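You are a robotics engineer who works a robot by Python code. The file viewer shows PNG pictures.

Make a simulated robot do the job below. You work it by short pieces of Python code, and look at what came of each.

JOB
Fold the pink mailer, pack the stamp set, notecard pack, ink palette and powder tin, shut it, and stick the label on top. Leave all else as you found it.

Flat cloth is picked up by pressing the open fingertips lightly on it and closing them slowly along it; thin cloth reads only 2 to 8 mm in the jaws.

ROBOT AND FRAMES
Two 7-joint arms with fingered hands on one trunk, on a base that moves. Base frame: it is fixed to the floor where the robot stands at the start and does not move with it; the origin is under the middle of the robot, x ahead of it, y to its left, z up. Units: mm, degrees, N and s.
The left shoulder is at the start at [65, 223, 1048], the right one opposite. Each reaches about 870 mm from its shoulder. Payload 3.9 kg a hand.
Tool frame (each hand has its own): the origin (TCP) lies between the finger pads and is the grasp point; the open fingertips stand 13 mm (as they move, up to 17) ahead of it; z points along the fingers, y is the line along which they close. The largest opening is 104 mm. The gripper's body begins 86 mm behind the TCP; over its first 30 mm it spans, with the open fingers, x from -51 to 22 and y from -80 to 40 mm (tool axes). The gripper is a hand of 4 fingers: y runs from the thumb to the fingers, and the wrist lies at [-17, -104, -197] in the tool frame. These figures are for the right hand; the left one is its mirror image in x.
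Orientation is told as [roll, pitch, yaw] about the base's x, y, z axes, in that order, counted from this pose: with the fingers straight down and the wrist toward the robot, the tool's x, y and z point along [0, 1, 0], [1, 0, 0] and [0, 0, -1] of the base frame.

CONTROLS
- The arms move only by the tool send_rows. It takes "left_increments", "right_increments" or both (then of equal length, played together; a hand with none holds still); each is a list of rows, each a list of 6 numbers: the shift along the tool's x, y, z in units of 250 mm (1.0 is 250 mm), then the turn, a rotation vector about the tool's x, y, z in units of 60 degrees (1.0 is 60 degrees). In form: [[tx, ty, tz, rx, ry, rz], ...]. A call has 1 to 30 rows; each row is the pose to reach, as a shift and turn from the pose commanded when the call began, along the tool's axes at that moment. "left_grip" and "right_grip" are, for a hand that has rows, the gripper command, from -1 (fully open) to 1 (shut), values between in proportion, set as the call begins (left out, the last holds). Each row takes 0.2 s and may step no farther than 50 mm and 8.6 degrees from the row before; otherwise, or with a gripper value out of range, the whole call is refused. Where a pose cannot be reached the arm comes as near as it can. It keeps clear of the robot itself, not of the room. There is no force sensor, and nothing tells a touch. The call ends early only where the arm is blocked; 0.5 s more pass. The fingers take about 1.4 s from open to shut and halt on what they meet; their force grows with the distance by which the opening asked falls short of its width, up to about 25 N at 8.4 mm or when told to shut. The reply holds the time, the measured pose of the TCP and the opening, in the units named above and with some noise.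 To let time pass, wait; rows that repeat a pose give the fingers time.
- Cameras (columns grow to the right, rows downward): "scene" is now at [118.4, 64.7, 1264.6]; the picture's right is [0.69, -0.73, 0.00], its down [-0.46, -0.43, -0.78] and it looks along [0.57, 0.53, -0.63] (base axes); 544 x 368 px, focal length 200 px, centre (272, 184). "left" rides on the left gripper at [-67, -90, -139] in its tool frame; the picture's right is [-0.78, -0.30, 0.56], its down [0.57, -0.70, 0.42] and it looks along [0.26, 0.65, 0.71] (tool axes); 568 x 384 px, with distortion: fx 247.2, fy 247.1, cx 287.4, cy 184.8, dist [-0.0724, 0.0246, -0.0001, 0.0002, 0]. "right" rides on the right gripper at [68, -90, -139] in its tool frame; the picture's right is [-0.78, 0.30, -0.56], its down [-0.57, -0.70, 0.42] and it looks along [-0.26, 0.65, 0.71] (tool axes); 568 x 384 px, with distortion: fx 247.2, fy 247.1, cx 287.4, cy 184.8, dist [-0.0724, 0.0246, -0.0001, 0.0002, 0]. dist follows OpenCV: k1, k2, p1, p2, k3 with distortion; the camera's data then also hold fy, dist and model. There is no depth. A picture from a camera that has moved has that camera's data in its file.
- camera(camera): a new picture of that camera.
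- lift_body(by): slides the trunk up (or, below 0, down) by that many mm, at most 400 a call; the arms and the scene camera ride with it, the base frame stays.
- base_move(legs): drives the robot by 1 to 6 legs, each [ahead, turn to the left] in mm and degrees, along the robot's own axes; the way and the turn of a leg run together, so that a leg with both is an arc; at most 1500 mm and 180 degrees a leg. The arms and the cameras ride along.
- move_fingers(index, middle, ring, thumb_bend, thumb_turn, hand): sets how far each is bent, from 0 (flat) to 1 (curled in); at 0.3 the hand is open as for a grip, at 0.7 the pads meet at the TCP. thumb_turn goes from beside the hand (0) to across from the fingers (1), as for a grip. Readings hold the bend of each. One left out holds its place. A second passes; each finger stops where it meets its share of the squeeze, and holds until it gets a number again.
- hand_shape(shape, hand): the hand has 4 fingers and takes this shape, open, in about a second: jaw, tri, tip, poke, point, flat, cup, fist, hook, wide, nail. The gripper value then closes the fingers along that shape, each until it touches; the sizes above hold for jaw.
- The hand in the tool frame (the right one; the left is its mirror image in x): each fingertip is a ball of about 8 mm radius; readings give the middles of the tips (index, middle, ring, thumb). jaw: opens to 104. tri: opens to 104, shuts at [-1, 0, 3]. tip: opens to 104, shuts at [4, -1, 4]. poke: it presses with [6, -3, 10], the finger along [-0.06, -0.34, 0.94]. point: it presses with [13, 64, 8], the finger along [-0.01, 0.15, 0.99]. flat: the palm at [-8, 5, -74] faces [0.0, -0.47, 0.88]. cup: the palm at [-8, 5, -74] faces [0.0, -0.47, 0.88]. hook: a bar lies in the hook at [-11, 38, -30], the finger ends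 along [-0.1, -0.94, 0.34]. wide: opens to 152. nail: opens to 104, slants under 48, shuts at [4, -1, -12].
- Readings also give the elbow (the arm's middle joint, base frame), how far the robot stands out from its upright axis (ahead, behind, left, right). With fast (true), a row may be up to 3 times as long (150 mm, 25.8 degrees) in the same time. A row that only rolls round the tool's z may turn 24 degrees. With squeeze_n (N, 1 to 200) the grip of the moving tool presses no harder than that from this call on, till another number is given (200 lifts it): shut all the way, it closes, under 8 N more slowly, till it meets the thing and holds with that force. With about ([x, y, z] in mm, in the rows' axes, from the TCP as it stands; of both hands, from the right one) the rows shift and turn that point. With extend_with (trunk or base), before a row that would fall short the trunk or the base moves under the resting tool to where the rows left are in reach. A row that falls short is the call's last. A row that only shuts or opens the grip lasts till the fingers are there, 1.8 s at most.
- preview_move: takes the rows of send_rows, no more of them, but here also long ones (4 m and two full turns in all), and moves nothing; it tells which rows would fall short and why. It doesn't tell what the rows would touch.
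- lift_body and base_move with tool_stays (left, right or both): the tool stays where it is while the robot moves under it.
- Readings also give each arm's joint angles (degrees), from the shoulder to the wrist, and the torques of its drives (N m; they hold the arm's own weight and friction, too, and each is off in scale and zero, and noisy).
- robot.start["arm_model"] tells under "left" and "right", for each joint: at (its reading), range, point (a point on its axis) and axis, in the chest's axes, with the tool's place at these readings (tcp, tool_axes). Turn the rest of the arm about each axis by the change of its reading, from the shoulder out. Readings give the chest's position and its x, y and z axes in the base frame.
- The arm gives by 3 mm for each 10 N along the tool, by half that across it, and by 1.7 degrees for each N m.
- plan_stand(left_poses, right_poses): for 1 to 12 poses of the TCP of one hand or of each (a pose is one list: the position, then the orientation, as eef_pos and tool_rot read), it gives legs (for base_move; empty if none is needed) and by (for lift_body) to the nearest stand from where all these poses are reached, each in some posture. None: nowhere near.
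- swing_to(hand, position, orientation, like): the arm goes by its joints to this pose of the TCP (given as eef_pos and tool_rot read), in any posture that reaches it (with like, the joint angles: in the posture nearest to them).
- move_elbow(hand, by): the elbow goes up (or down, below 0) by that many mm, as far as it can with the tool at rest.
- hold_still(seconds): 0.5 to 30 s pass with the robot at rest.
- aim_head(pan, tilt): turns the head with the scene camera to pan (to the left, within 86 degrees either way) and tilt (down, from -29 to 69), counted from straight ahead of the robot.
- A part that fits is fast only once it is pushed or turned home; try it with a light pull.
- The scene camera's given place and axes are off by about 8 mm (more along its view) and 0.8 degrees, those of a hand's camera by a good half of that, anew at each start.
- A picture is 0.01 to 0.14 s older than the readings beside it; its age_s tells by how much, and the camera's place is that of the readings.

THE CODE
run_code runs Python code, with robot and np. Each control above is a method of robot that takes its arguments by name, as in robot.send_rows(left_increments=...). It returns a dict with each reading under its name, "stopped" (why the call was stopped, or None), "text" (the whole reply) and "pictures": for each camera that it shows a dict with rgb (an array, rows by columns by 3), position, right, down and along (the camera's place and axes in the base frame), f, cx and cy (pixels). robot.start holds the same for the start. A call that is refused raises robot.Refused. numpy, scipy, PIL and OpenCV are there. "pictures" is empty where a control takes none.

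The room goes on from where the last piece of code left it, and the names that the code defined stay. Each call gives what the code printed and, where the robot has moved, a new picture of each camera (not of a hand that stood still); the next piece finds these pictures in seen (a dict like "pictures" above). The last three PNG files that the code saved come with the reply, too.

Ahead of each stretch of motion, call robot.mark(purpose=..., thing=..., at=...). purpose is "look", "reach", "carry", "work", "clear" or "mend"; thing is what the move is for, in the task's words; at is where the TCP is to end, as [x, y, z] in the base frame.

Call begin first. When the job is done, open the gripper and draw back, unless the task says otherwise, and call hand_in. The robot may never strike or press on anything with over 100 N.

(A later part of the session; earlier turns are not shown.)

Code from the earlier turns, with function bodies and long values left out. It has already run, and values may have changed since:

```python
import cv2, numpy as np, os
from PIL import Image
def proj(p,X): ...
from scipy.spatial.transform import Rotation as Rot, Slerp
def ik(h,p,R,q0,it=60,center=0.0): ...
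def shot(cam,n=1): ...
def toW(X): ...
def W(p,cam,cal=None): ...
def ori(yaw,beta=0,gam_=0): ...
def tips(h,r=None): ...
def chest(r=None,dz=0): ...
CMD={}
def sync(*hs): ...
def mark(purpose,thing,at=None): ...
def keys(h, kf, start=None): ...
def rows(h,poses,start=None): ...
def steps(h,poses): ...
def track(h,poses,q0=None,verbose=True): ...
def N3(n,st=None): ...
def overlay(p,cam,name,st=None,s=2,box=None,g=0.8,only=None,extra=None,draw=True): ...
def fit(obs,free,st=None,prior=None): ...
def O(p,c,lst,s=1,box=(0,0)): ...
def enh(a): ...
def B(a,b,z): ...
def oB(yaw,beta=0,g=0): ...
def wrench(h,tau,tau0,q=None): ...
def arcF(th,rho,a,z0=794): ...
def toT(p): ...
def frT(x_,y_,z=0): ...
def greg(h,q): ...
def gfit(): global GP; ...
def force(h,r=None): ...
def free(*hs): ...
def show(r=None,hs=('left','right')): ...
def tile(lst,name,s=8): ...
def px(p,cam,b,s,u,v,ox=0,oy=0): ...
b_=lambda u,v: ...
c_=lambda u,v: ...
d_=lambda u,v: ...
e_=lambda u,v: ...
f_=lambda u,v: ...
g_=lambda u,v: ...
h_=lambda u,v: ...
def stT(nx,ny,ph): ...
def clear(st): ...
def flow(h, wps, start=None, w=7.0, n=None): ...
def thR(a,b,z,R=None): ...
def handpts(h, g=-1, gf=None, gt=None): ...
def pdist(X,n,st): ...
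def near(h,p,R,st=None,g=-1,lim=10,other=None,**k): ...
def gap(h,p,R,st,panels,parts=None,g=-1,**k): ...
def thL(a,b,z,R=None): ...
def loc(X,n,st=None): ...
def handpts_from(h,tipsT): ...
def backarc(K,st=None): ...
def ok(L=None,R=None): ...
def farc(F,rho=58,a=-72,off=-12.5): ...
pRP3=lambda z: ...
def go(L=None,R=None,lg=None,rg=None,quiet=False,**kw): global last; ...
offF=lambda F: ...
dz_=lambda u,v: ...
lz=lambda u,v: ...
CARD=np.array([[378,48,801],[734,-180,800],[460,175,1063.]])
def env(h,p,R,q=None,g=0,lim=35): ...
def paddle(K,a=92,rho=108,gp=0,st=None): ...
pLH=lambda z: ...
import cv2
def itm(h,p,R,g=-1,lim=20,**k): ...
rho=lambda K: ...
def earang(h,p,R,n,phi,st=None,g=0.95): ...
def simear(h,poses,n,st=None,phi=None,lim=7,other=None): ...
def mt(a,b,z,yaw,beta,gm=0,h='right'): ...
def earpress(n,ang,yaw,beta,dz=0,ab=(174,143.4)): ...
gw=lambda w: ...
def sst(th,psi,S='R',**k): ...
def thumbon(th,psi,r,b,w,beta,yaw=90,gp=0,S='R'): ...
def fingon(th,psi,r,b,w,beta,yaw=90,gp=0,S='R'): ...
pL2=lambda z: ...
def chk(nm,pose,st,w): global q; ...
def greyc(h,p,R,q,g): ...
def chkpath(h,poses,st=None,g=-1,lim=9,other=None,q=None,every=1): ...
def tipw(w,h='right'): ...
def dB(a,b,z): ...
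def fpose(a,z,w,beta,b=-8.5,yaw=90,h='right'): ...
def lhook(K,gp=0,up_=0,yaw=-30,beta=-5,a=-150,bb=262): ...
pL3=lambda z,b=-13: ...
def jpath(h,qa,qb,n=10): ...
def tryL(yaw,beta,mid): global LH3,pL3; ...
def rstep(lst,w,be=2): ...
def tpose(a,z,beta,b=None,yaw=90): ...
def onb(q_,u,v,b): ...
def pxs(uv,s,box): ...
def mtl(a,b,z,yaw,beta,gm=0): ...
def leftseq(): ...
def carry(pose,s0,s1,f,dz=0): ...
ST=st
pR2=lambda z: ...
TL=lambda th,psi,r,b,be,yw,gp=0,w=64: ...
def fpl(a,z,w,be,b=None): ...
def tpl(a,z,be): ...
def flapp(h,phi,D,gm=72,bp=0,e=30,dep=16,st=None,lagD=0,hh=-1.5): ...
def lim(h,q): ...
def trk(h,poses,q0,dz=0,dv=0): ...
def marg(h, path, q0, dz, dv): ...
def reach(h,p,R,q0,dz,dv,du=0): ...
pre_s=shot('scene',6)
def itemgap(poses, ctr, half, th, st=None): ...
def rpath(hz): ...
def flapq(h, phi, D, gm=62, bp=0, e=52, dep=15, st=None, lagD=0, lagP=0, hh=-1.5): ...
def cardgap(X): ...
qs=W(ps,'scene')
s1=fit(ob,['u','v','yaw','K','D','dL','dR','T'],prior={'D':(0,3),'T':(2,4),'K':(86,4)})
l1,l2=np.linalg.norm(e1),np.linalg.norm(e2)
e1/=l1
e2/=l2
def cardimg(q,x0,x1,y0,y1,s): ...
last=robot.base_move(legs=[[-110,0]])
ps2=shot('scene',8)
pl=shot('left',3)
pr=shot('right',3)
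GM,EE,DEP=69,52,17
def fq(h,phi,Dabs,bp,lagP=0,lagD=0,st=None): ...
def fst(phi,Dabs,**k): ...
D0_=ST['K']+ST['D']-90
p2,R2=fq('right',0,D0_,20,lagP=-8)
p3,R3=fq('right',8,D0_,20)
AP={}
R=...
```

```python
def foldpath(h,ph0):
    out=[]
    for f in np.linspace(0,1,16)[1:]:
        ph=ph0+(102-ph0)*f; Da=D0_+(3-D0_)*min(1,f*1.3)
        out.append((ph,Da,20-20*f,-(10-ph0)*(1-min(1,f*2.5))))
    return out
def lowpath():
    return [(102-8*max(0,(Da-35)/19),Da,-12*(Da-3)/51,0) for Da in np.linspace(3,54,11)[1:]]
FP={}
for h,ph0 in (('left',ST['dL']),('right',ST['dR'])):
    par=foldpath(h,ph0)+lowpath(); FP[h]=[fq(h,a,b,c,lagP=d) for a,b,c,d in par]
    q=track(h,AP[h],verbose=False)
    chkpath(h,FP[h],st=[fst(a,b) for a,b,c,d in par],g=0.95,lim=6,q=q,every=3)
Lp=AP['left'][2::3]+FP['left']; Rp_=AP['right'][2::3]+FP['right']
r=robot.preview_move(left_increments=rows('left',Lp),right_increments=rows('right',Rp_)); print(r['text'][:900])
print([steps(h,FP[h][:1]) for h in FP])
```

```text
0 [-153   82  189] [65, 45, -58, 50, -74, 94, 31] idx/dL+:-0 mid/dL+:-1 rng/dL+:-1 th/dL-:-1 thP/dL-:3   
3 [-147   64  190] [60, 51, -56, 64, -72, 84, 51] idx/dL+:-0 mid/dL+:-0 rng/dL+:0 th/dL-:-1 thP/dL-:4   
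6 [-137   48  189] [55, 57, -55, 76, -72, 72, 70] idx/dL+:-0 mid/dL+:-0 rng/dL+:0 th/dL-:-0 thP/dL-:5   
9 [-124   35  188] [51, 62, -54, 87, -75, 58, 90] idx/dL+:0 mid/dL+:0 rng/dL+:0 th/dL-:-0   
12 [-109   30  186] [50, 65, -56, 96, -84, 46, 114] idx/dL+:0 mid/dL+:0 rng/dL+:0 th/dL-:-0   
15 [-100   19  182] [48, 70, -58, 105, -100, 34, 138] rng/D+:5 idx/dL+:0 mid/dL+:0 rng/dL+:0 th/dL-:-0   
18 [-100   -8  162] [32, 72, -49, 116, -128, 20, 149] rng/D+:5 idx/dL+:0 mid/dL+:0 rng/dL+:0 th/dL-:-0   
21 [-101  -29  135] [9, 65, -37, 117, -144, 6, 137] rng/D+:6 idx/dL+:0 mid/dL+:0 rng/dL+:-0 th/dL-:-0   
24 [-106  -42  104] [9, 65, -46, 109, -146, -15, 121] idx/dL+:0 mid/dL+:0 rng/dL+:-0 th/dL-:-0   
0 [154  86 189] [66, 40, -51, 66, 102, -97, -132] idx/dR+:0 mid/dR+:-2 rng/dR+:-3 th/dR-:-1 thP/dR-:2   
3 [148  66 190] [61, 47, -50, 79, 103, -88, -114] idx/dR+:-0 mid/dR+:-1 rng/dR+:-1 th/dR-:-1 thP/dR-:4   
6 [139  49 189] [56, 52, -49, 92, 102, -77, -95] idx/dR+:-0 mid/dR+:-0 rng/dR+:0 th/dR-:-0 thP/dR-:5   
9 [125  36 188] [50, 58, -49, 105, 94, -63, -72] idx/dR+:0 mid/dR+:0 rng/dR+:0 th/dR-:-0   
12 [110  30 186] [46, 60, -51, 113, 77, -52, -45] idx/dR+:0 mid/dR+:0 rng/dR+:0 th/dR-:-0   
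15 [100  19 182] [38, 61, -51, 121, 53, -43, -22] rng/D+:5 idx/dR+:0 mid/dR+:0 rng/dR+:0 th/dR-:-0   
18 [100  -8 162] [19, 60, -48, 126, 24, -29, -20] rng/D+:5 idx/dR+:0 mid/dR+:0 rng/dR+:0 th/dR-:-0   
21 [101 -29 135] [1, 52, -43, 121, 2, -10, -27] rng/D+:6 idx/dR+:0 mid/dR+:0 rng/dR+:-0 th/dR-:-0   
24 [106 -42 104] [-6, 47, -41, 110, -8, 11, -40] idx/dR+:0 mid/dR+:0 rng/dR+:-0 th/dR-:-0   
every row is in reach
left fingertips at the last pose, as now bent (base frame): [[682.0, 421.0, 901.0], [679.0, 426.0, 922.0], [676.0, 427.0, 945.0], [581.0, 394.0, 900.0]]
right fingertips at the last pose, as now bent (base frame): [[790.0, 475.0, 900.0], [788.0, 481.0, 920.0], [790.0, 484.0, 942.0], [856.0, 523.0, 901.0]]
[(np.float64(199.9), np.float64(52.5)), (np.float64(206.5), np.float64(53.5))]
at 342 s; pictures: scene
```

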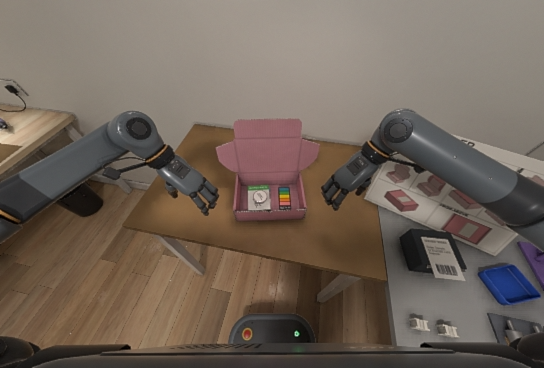

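```python
mark('reach','dust flaps of the mailer',AP['right'][-1][0])
go(L=AP['left'],R=AP['right'],lg=gw(42),rg=gw(42))
print(loc(tips('left'),'dL').tolist()); print(loc(tips('right'),'dR').tolist())
ps=shot('scene',4); pl=shot('left',2); pr=shot('right',2)
overlay(ps,'scene','s.png',s=6,box=(180,80,380,250)); overlay(pl,'left','l.png',s=2); overlay(pr,'right','r.png',s=2)
```

```text
t 345.9 stopped: None
  left [-145.2  138.4  992.5] err [0.5 2.8 0.8] [0.1 0.1 0.1] w 41.9 q [63, 39, -46, 45, -86, 101, 25] F [-0.1 -0.8 -0.7]
  right [161.7 147.6 990.3] err [-0.9  2.9 -0.9] [-0.1 -0.1  0. ] w 41.7 q [65, 34, -44, 60, 94, -103, -138] F [0.1 0.2 0.7]
[[-156.1, 254.4, 22.5], [-137.6, 261.2, 22.3], [-119.1, 272.1, 23.8], [-158.2, 276.8, -31.3]]
[[153.3, 252.1, 23.1], [134.6, 259.0, 21.9], [116.6, 271.1, 19.4], [161.2, 275.2, -31.4]]
at 346 s; pictures: scene, right, left, s.png, l.png, r.png
```

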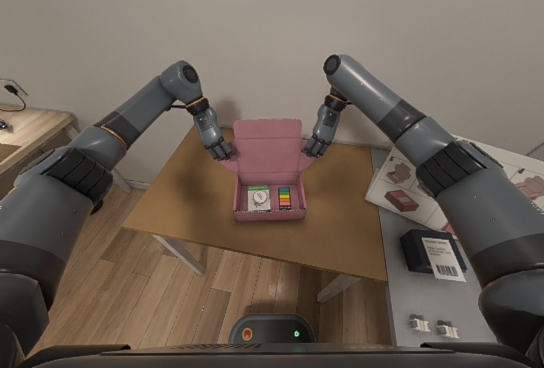

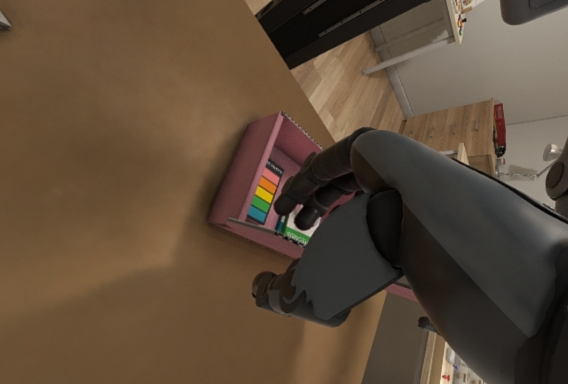

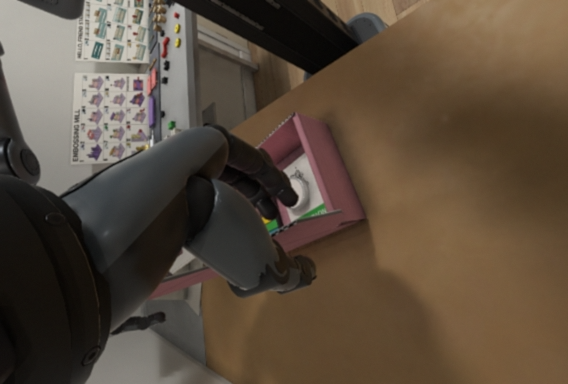

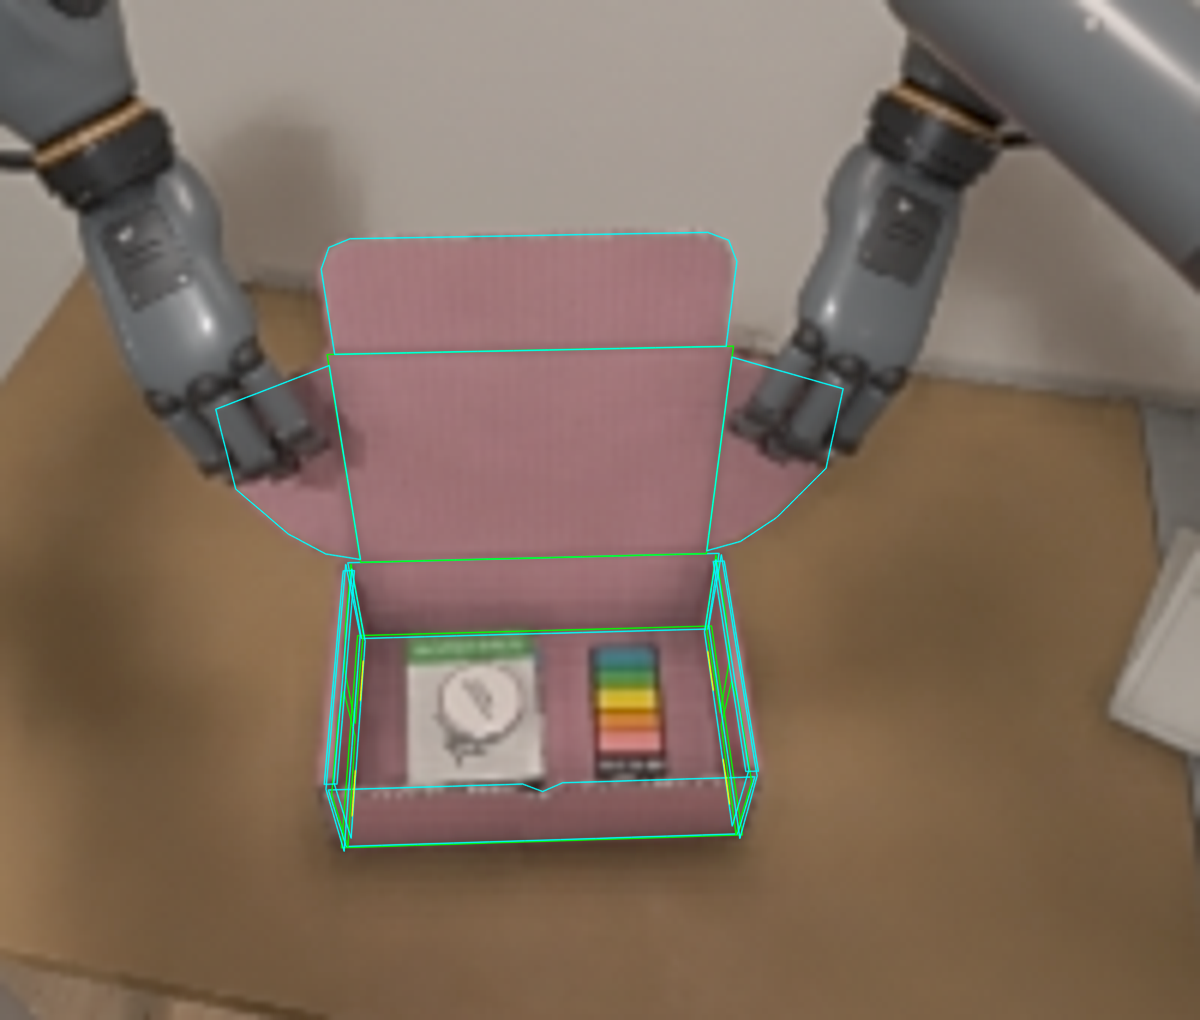

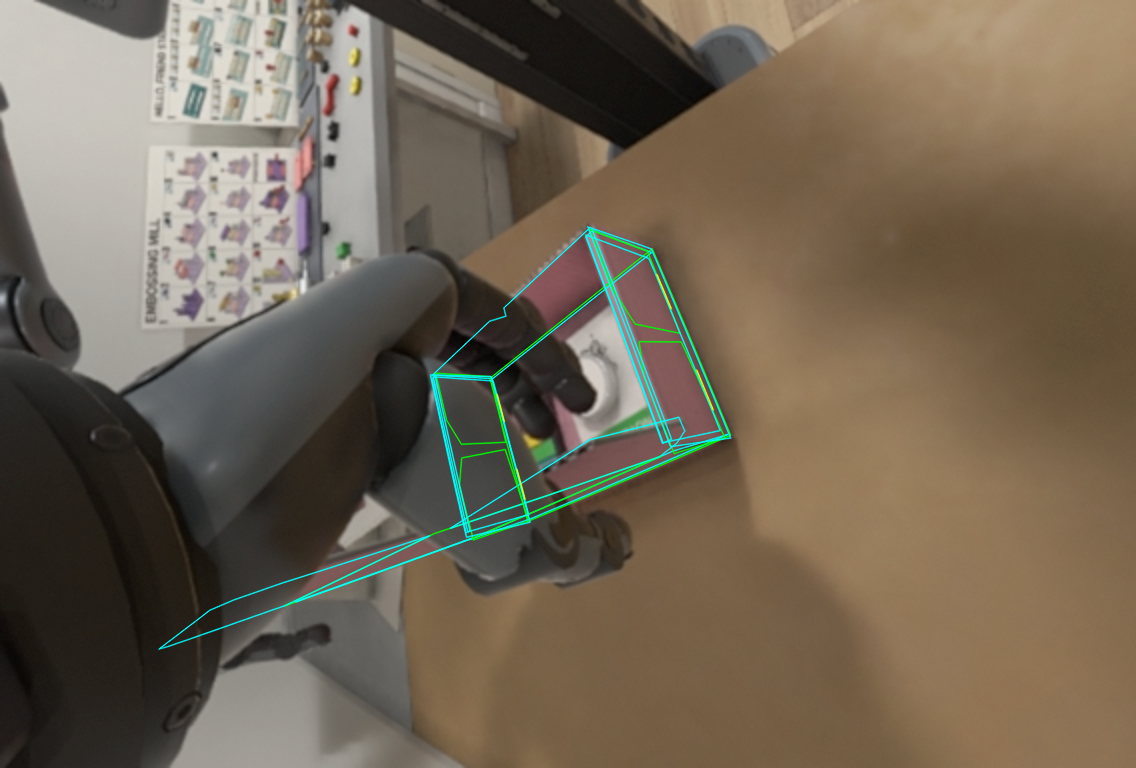

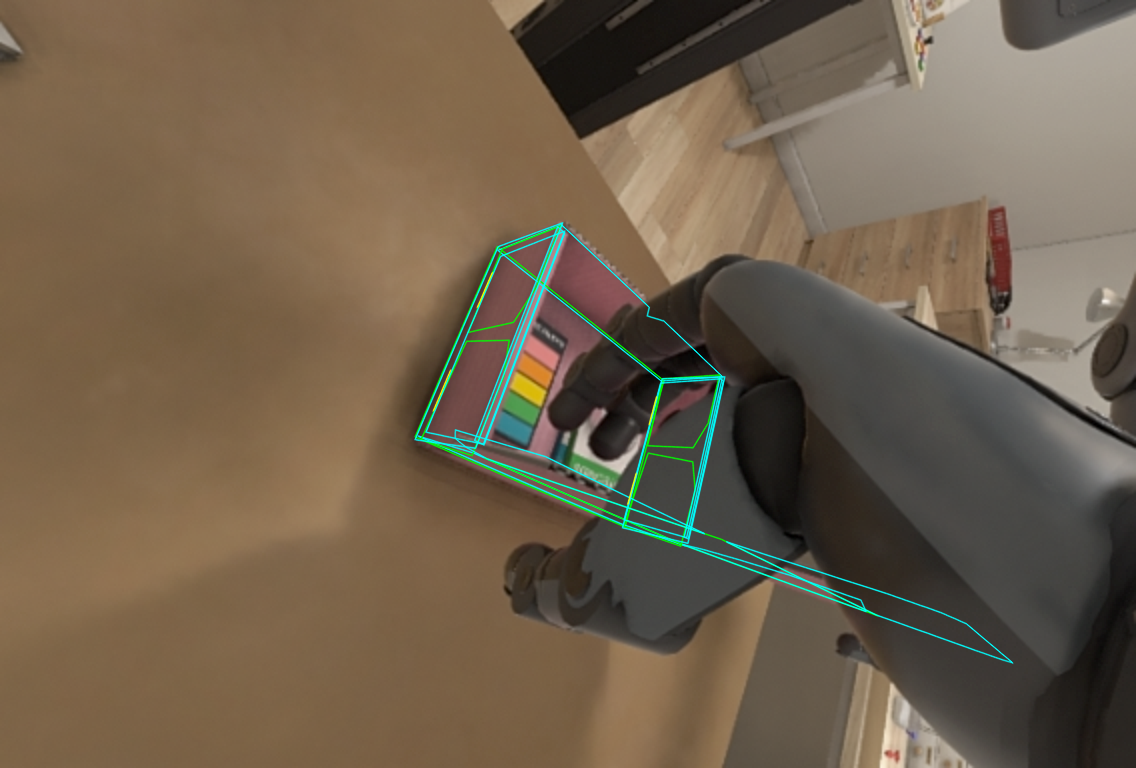

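```python
CMD['left']=(CMD['left'][0]+[0,2.5,0],CMD['left'][1]); CMD['right']=(CMD['right'][0]+[-0.5,2,0],CMD['right'][1])
go(L=[AP['left'][-1]]*5,R=[AP['right'][-1]]*5,lg=1,rg=1,squeeze_n=16)
print(loc(tips('left'),'dL').tolist(),last['left_fingertips']); print(loc(tips('right'),'dR').tolist(),last['right_fingertips'])
ps=shot('scene',4); pl=shot('left',2); pr=shot('right',2)
overlay(ps,'scene','s.png',s=6,box=(180,80,380,250))
Image.fromarray(np.hstack([overlay(pl,'left',None,s=3,box=(200,100,400,320),only=['dL','B','oL']),overlay(pr,'right',None,s=3,box=(180,100,380,320),only=['dR','B','oR'])])).save('l.png')
```

```text
t 347.4 stopped: None
  left [-146.   134.6  992. ] err [-0.4 -1.   0.3] [0.1 0.1 0.1] w 4.7 q [62, 40, -46, 46, -86, 101, 26] F [ 0.6 -0.6 -1.1]
  right [162.8 143.6 989.2] err [ 0.2 -1.1 -2. ] [-0.1 -0.1  0. ] w 5.2 q [64, 34, -44, 61, 94, -103, -137] F [0.1 0.6 0.2]
[[-158.9, 260.6, 6.4], [-142.5, 267.3, 6.3], [-125.3, 276.9, 9.0], [-157.0, 270.9, -12.5]] [[-6.9, 7.2, 4.7], [10.8, 7.7, 4.1], [30.2, 9.9, 0.2], [-0.7, -13.4, 3.0]]
[[158.8, 256.8, 10.4], [141.1, 263.8, 5.3], [124.7, 274.0, 5.6], [157.6, 268.5, -13.0]] [[8.7, 10.7, 4.3], [-10.8, 8.3, 5.1], [-29.6, 9.5, 0.7], [0.3, -14.1, 3.4]]
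at 348 s; pictures: scene, right, left, s.png, l.png
```

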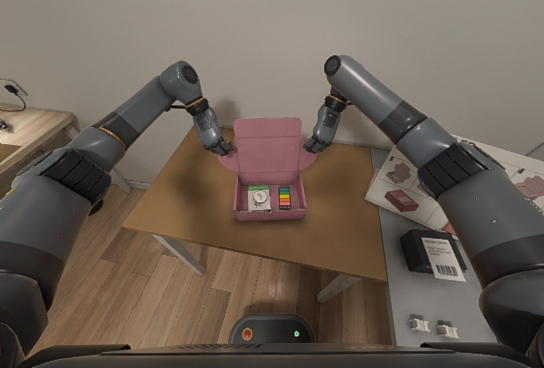

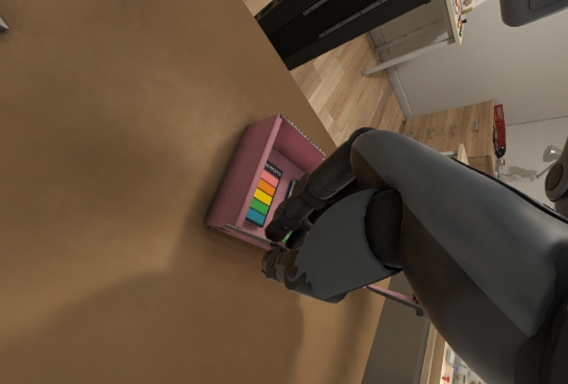

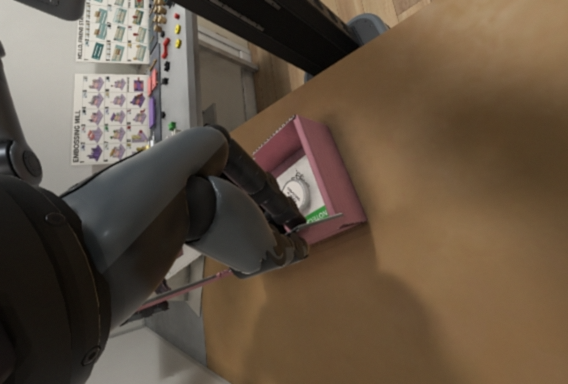

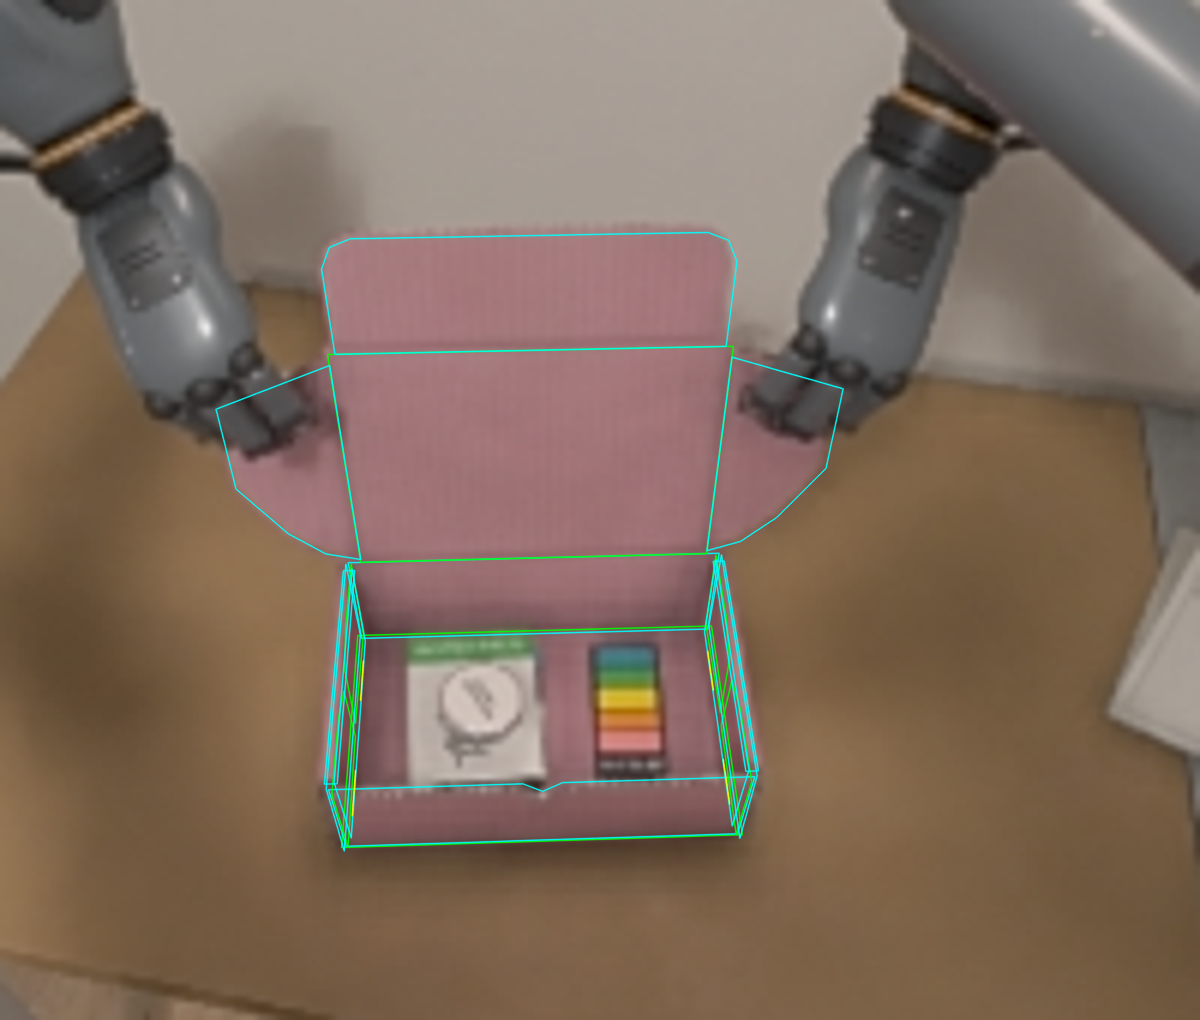

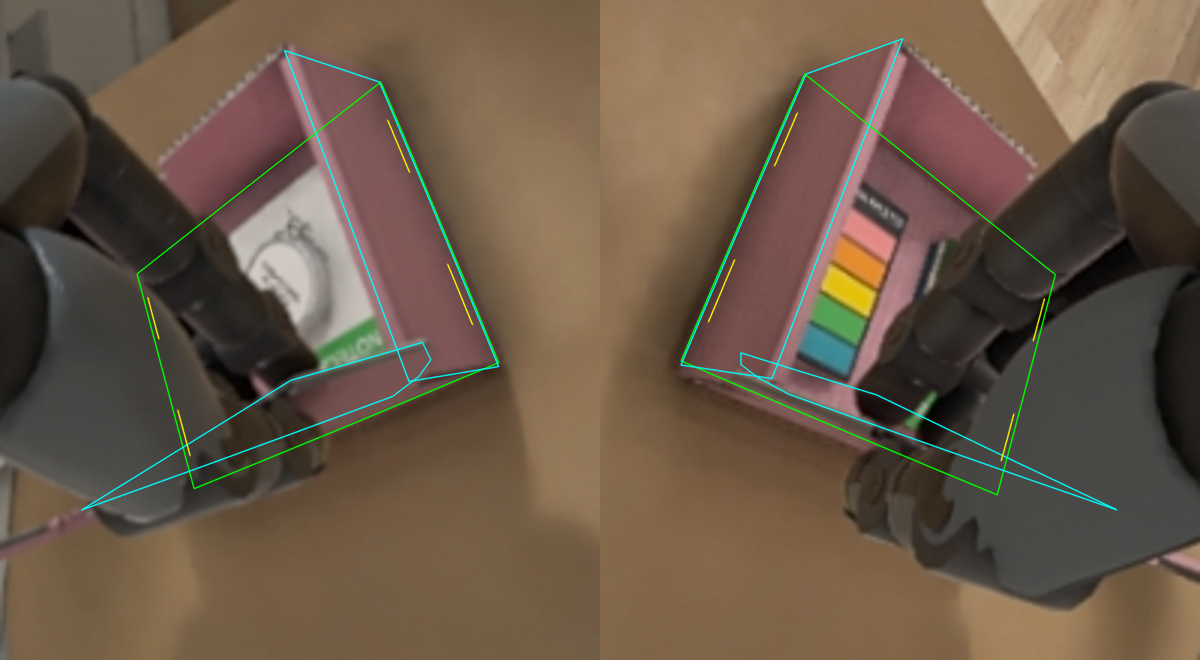

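```python
print([steps(h,FP[h][:15]) for h in FP])
mark('work','fold the dust flaps in',FP['right'][14][0])
go(L=FP['left'][:7],R=FP['right'][:7])
pa=foldpath('right',ST['dR'])[6]; st=fst(pa[0],pa[1]); st['dL']=foldpath('left',ST['dL'])[6][0]; print(pa)
print(loc(tips('left'),'dL',st).tolist(),last['left_fingertips']); print(loc(tips('right'),'dR',st).tolist(),last['right_fingertips'])
ps=shot('scene',4); pl=shot('left',2); pr=shot('right',2)
overlay(ps,'scene','s.png',st=st,s=6,box=(180,80,380,250))
Image.fromarray(np.hstack([overlay(pl,'left',None,st=st,s=2.6,box=(170,90,420,340),only=['dL','B','oL','D','T']),overlay(pr,'right',None,st=st,s=2.6,box=(150,90,400,340),only=['dR','B','oR','D','T'])])).save('l.png')
```

```text
[(np.float64(6.7), np.float64(6.0)), (np.float64(7.0), np.float64(6.3))]
t 350.1 stopped: None
  left [-127.5   94.3  992.8] err [0.3 0.  0.7] [ 0.2  0.1 -0.3] w 0.5 q [46, 50, -37, 77, -85, 81, 72] F [-0.3 -0.6 -0.4]
  right [147.9  99.2 990.6] err [ 0.3 -1.  -1.5] [-0.2  0.1  0.3] w 1.7 q [49, 47, -38, 93, 94, -84, -94] F [-0.4 -1.1  1.2]
(np.float64(48.6129025129556), np.float64(-0.4475403101115303), np.float64(10.666666666666666), np.float64(-0.0))
[[-159.4, 263.2, 1.5], [-142.6, 270.8, 2.6], [-126.1, 279.6, 2.9], [-154.5, 270.2, -11.4]] [[-7.0, 2.6, 4.3], [11.4, 3.4, 3.1], [30.0, 3.1, 0.8], [0.0, -11.0, 2.0]]
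[[161.2, 262.4, 3.2], [143.1, 267.6, 5.6], [126.5, 276.8, 7.1], [156.4, 268.3, -10.6]] [[7.2, 3.8, 2.5], [-11.6, 6.4, 3.7], [-30.4, 7.3, 0.8], [0.6, -10.5, 1.3]]
at 350 s; pictures: scene, right, left, s.png, l.png
```

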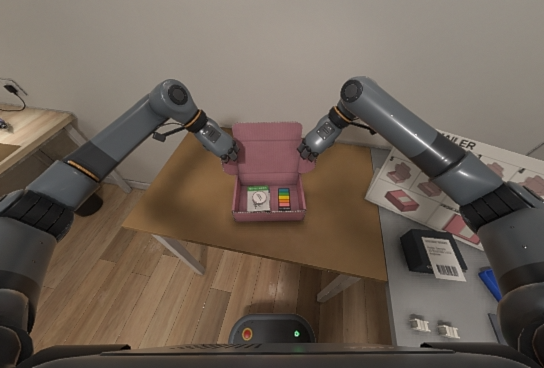

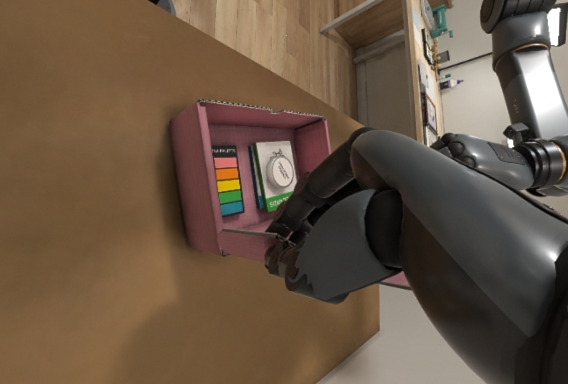

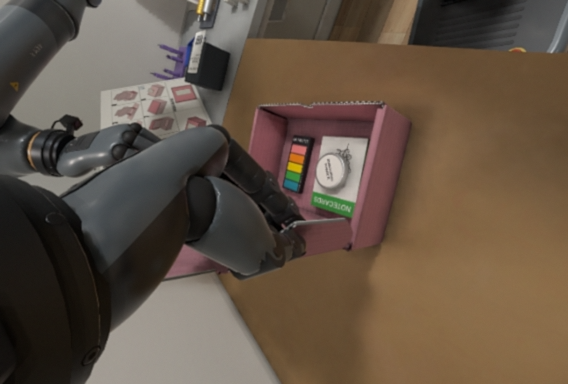

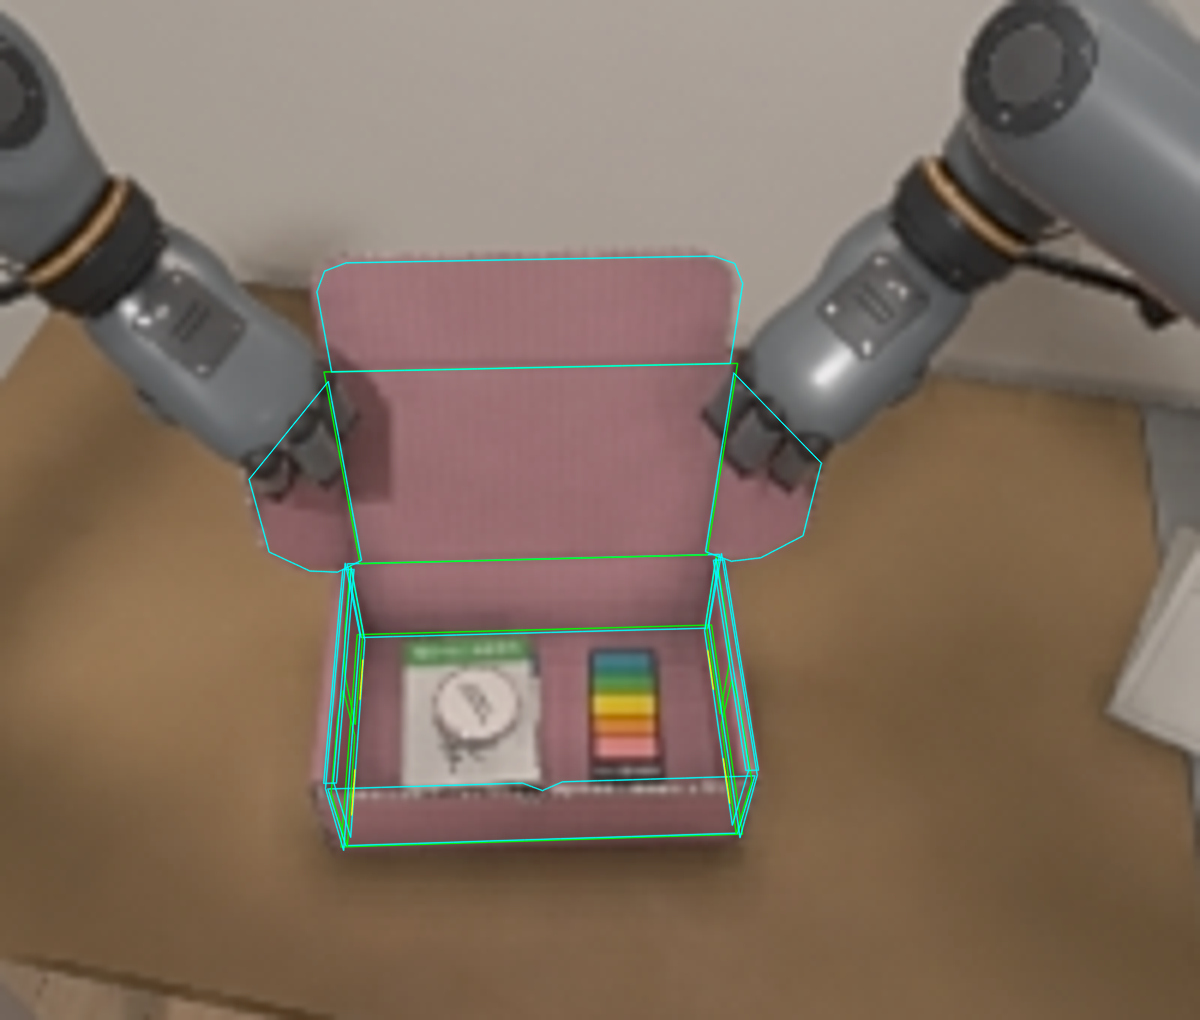

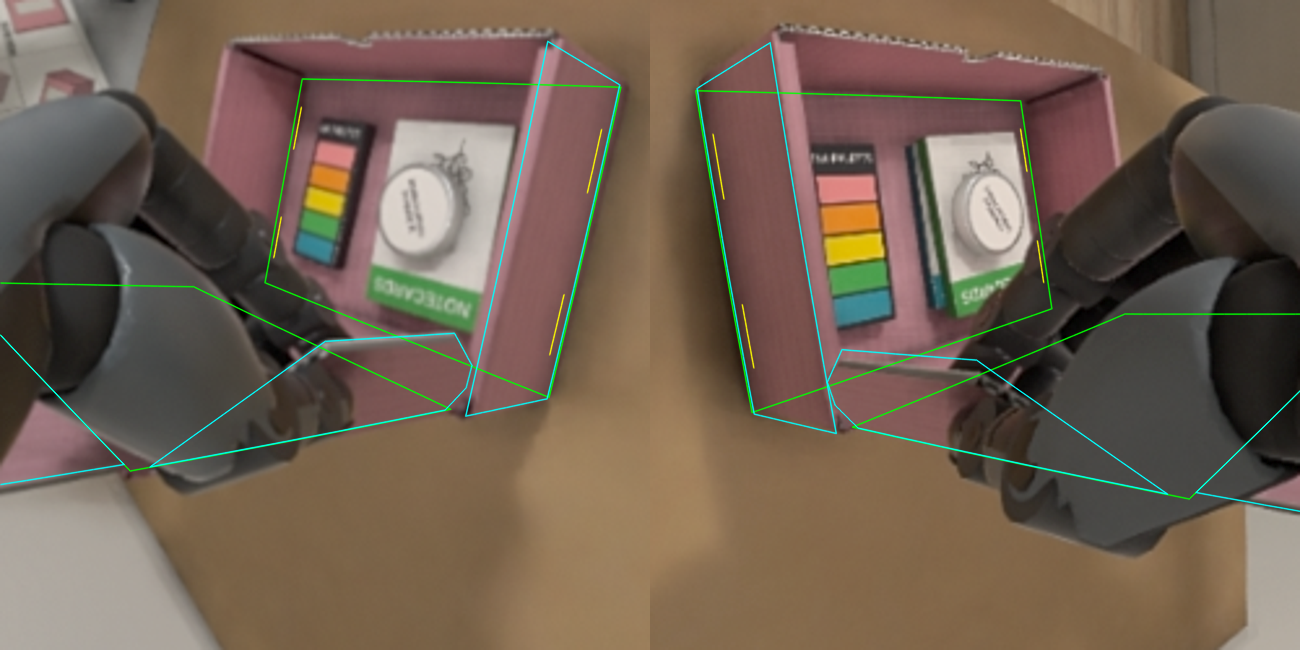

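```python
go(L=FP['left'][7:15],R=FP['right'][7:15])
st=fst(102,3)
print(loc(tips('left'),'dL',st).tolist(),last['left_fingertips']); print(loc(tips('right'),'dR',st).tolist(),last['right_fingertips'])
ps=shot('scene',4); pl=shot('left',2); pr=shot('right',2)
overlay(ps,'scene','s.png',st=st,s=6,box=(180,80,380,250),draw=False)
Image.fromarray(np.hstack([overlay(pl,'left',None,st=st,s=2.6,box=(170,90,420,340),only=['dL','B','oL','D','T']),overlay(pr,'right',None,st=st,s=2.6,box=(150,90,400,340),only=['dR','B','oR','D','T'])])).save('l.png')
```

```text
t 352.0 stopped: None
  left [-89.6  77.2 990.7] err [ 0.7 -1.4  1.1] [-0.2 -0.1 -0.2] w 0.5 q [35, 55, -34, 100, -106, 55, 131] F [-1.  -1.4 -0.9]
  right [108.8  82.2 990.7] err [-0.   0.5  1.1] [-0.   0.1  0.3] w 1.3 q [33, 48, -38, 116, 58, -60, -32] F [ 1.7 -1.6  2.4]
[[-161.2, 264.3, 2.0], [-144.5, 271.9, 2.8], [-127.9, 280.7, 2.6], [-155.6, 268.9, -10.2]] [[-7.0, 2.6, 4.3], [11.4, 3.4, 3.1], [30.0, 3.1, 0.8], [-0.1, -9.6, 2.0]]
[[160.5, 265.3, 3.8], [142.1, 271.4, 5.6], [125.6, 280.8, 6.6], [153.2, 269.1, -9.8]] [[7.7, 4.7, 2.8], [-11.6, 6.4, 3.7], [-30.4, 7.3, 0.8], [-0.4, -8.9, 1.8]]
at 352 s; pictures: scene, right, left, s.png, l.png
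```

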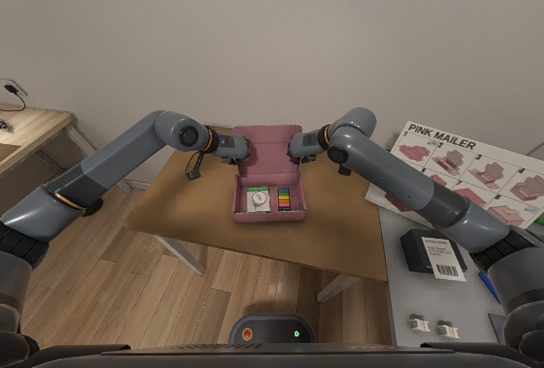

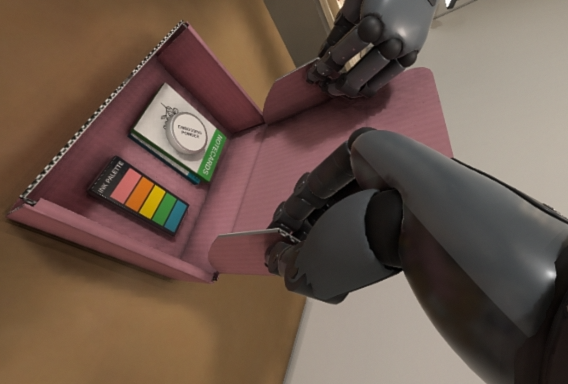

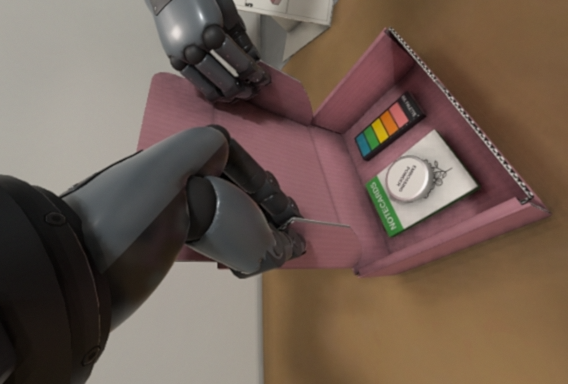

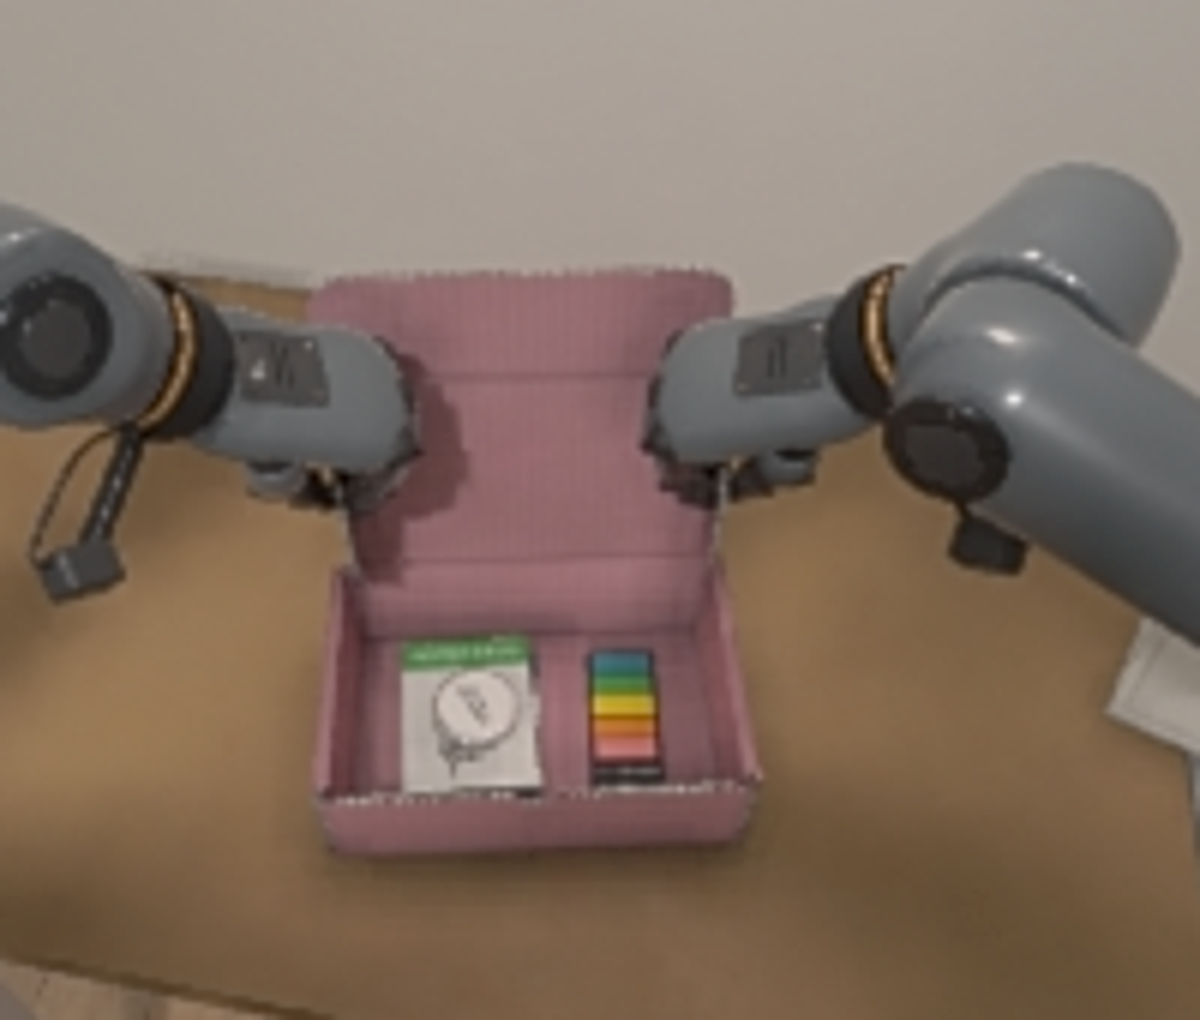

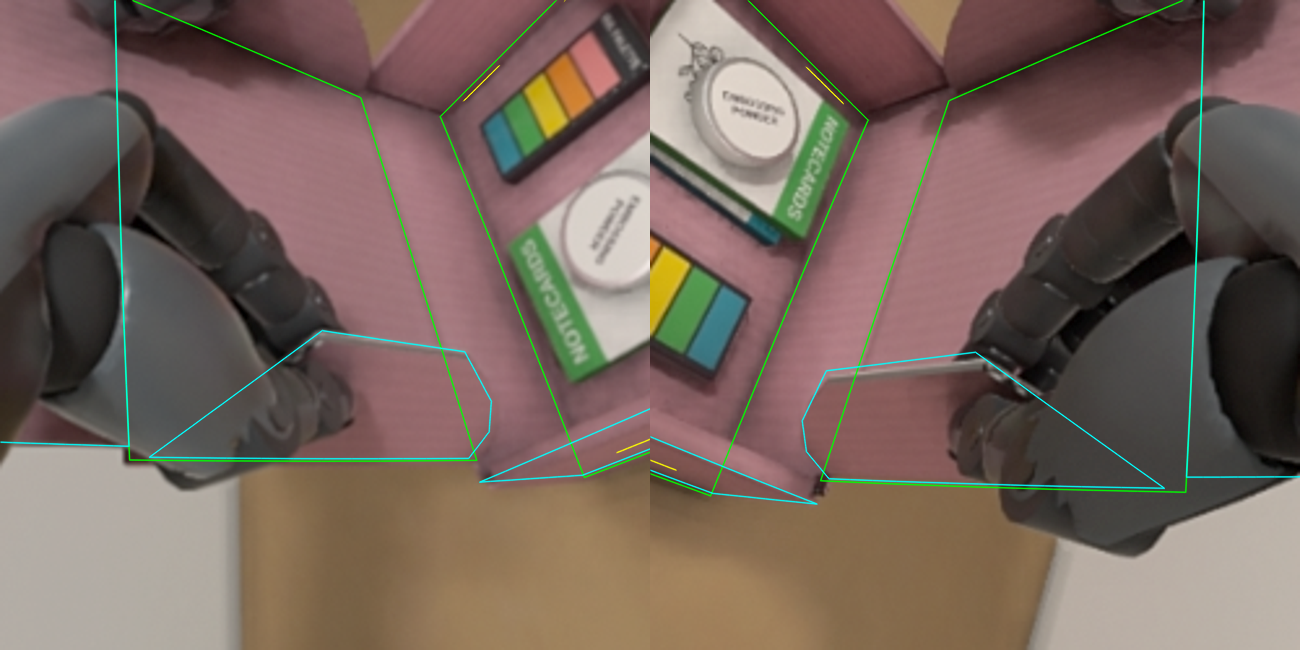

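```python
mark('work','lower the lid of the mailer',FP['right'][-1][0])
go(L=FP['left'][15:21],R=FP['right'][15:21])
pa=lowpath()[5]; st=fst(pa[0],pa[1]); print(pa)
print(loc(tips('left'),'dL',st).tolist(),last['left_fingertips']); print(loc(tips('right'),'dR',st).tolist(),last['right_fingertips'])
ps=shot('scene',4); pl=shot('left',2); pr=shot('right',2)
overlay(ps,'scene','s.png',st=st,s=6,box=(180,100,380,270),only=['B','F','D','T'])
overlay(pl,'left','l.png',st=st,s=2,only=['dL','B','oL','D','T']); overlay(pr,'right','r.png',st=st,s=2,only=['dR','B','oR','D','T'])
```

```text
t 354.5 stopped: None
  left [-89.2  22.5 949.5] err [ 0.7 -2.3  1.6] [-0.3  0.3  0. ] w 0.5 q [7, 60, -31, 117, -130, 16, 125] F [ 0.7  2.2 -3.2]
  right [110.3  26.8 948.7] err [ 0.3 -1.3  0.8] [ 0.1 -0.2 -0. ] w 0.7 q [0, 48, -38, 126, 20, -23, -42] F [-0.3  0.5 -1.4]
(102, np.float64(33.599999999999994), np.float64(-7.199999999999998), 0)
[[-161.1, 266.1, 2.1], [-144.4, 273.8, 2.8], [-127.1, 282.0, 2.7], [-155.0, 269.3, -11.8]] [[-7.0, 2.6, 4.3], [11.4, 3.4, 3.1], [30.5, 3.4, 1.5], [-0.2, -11.1, 1.8]]
[[161.7, 266.2, 3.2], [143.5, 272.5, 5.1], [127.0, 282.0, 5.6], [153.9, 268.5, -10.4]] [[7.7, 4.7, 2.8], [-11.6, 6.4, 3.7], [-30.4, 7.3, 0.8], [-0.4, -8.9, 1.8]]
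at 354 s; pictures: scene, right, left, s.png, l.png, r.png
```

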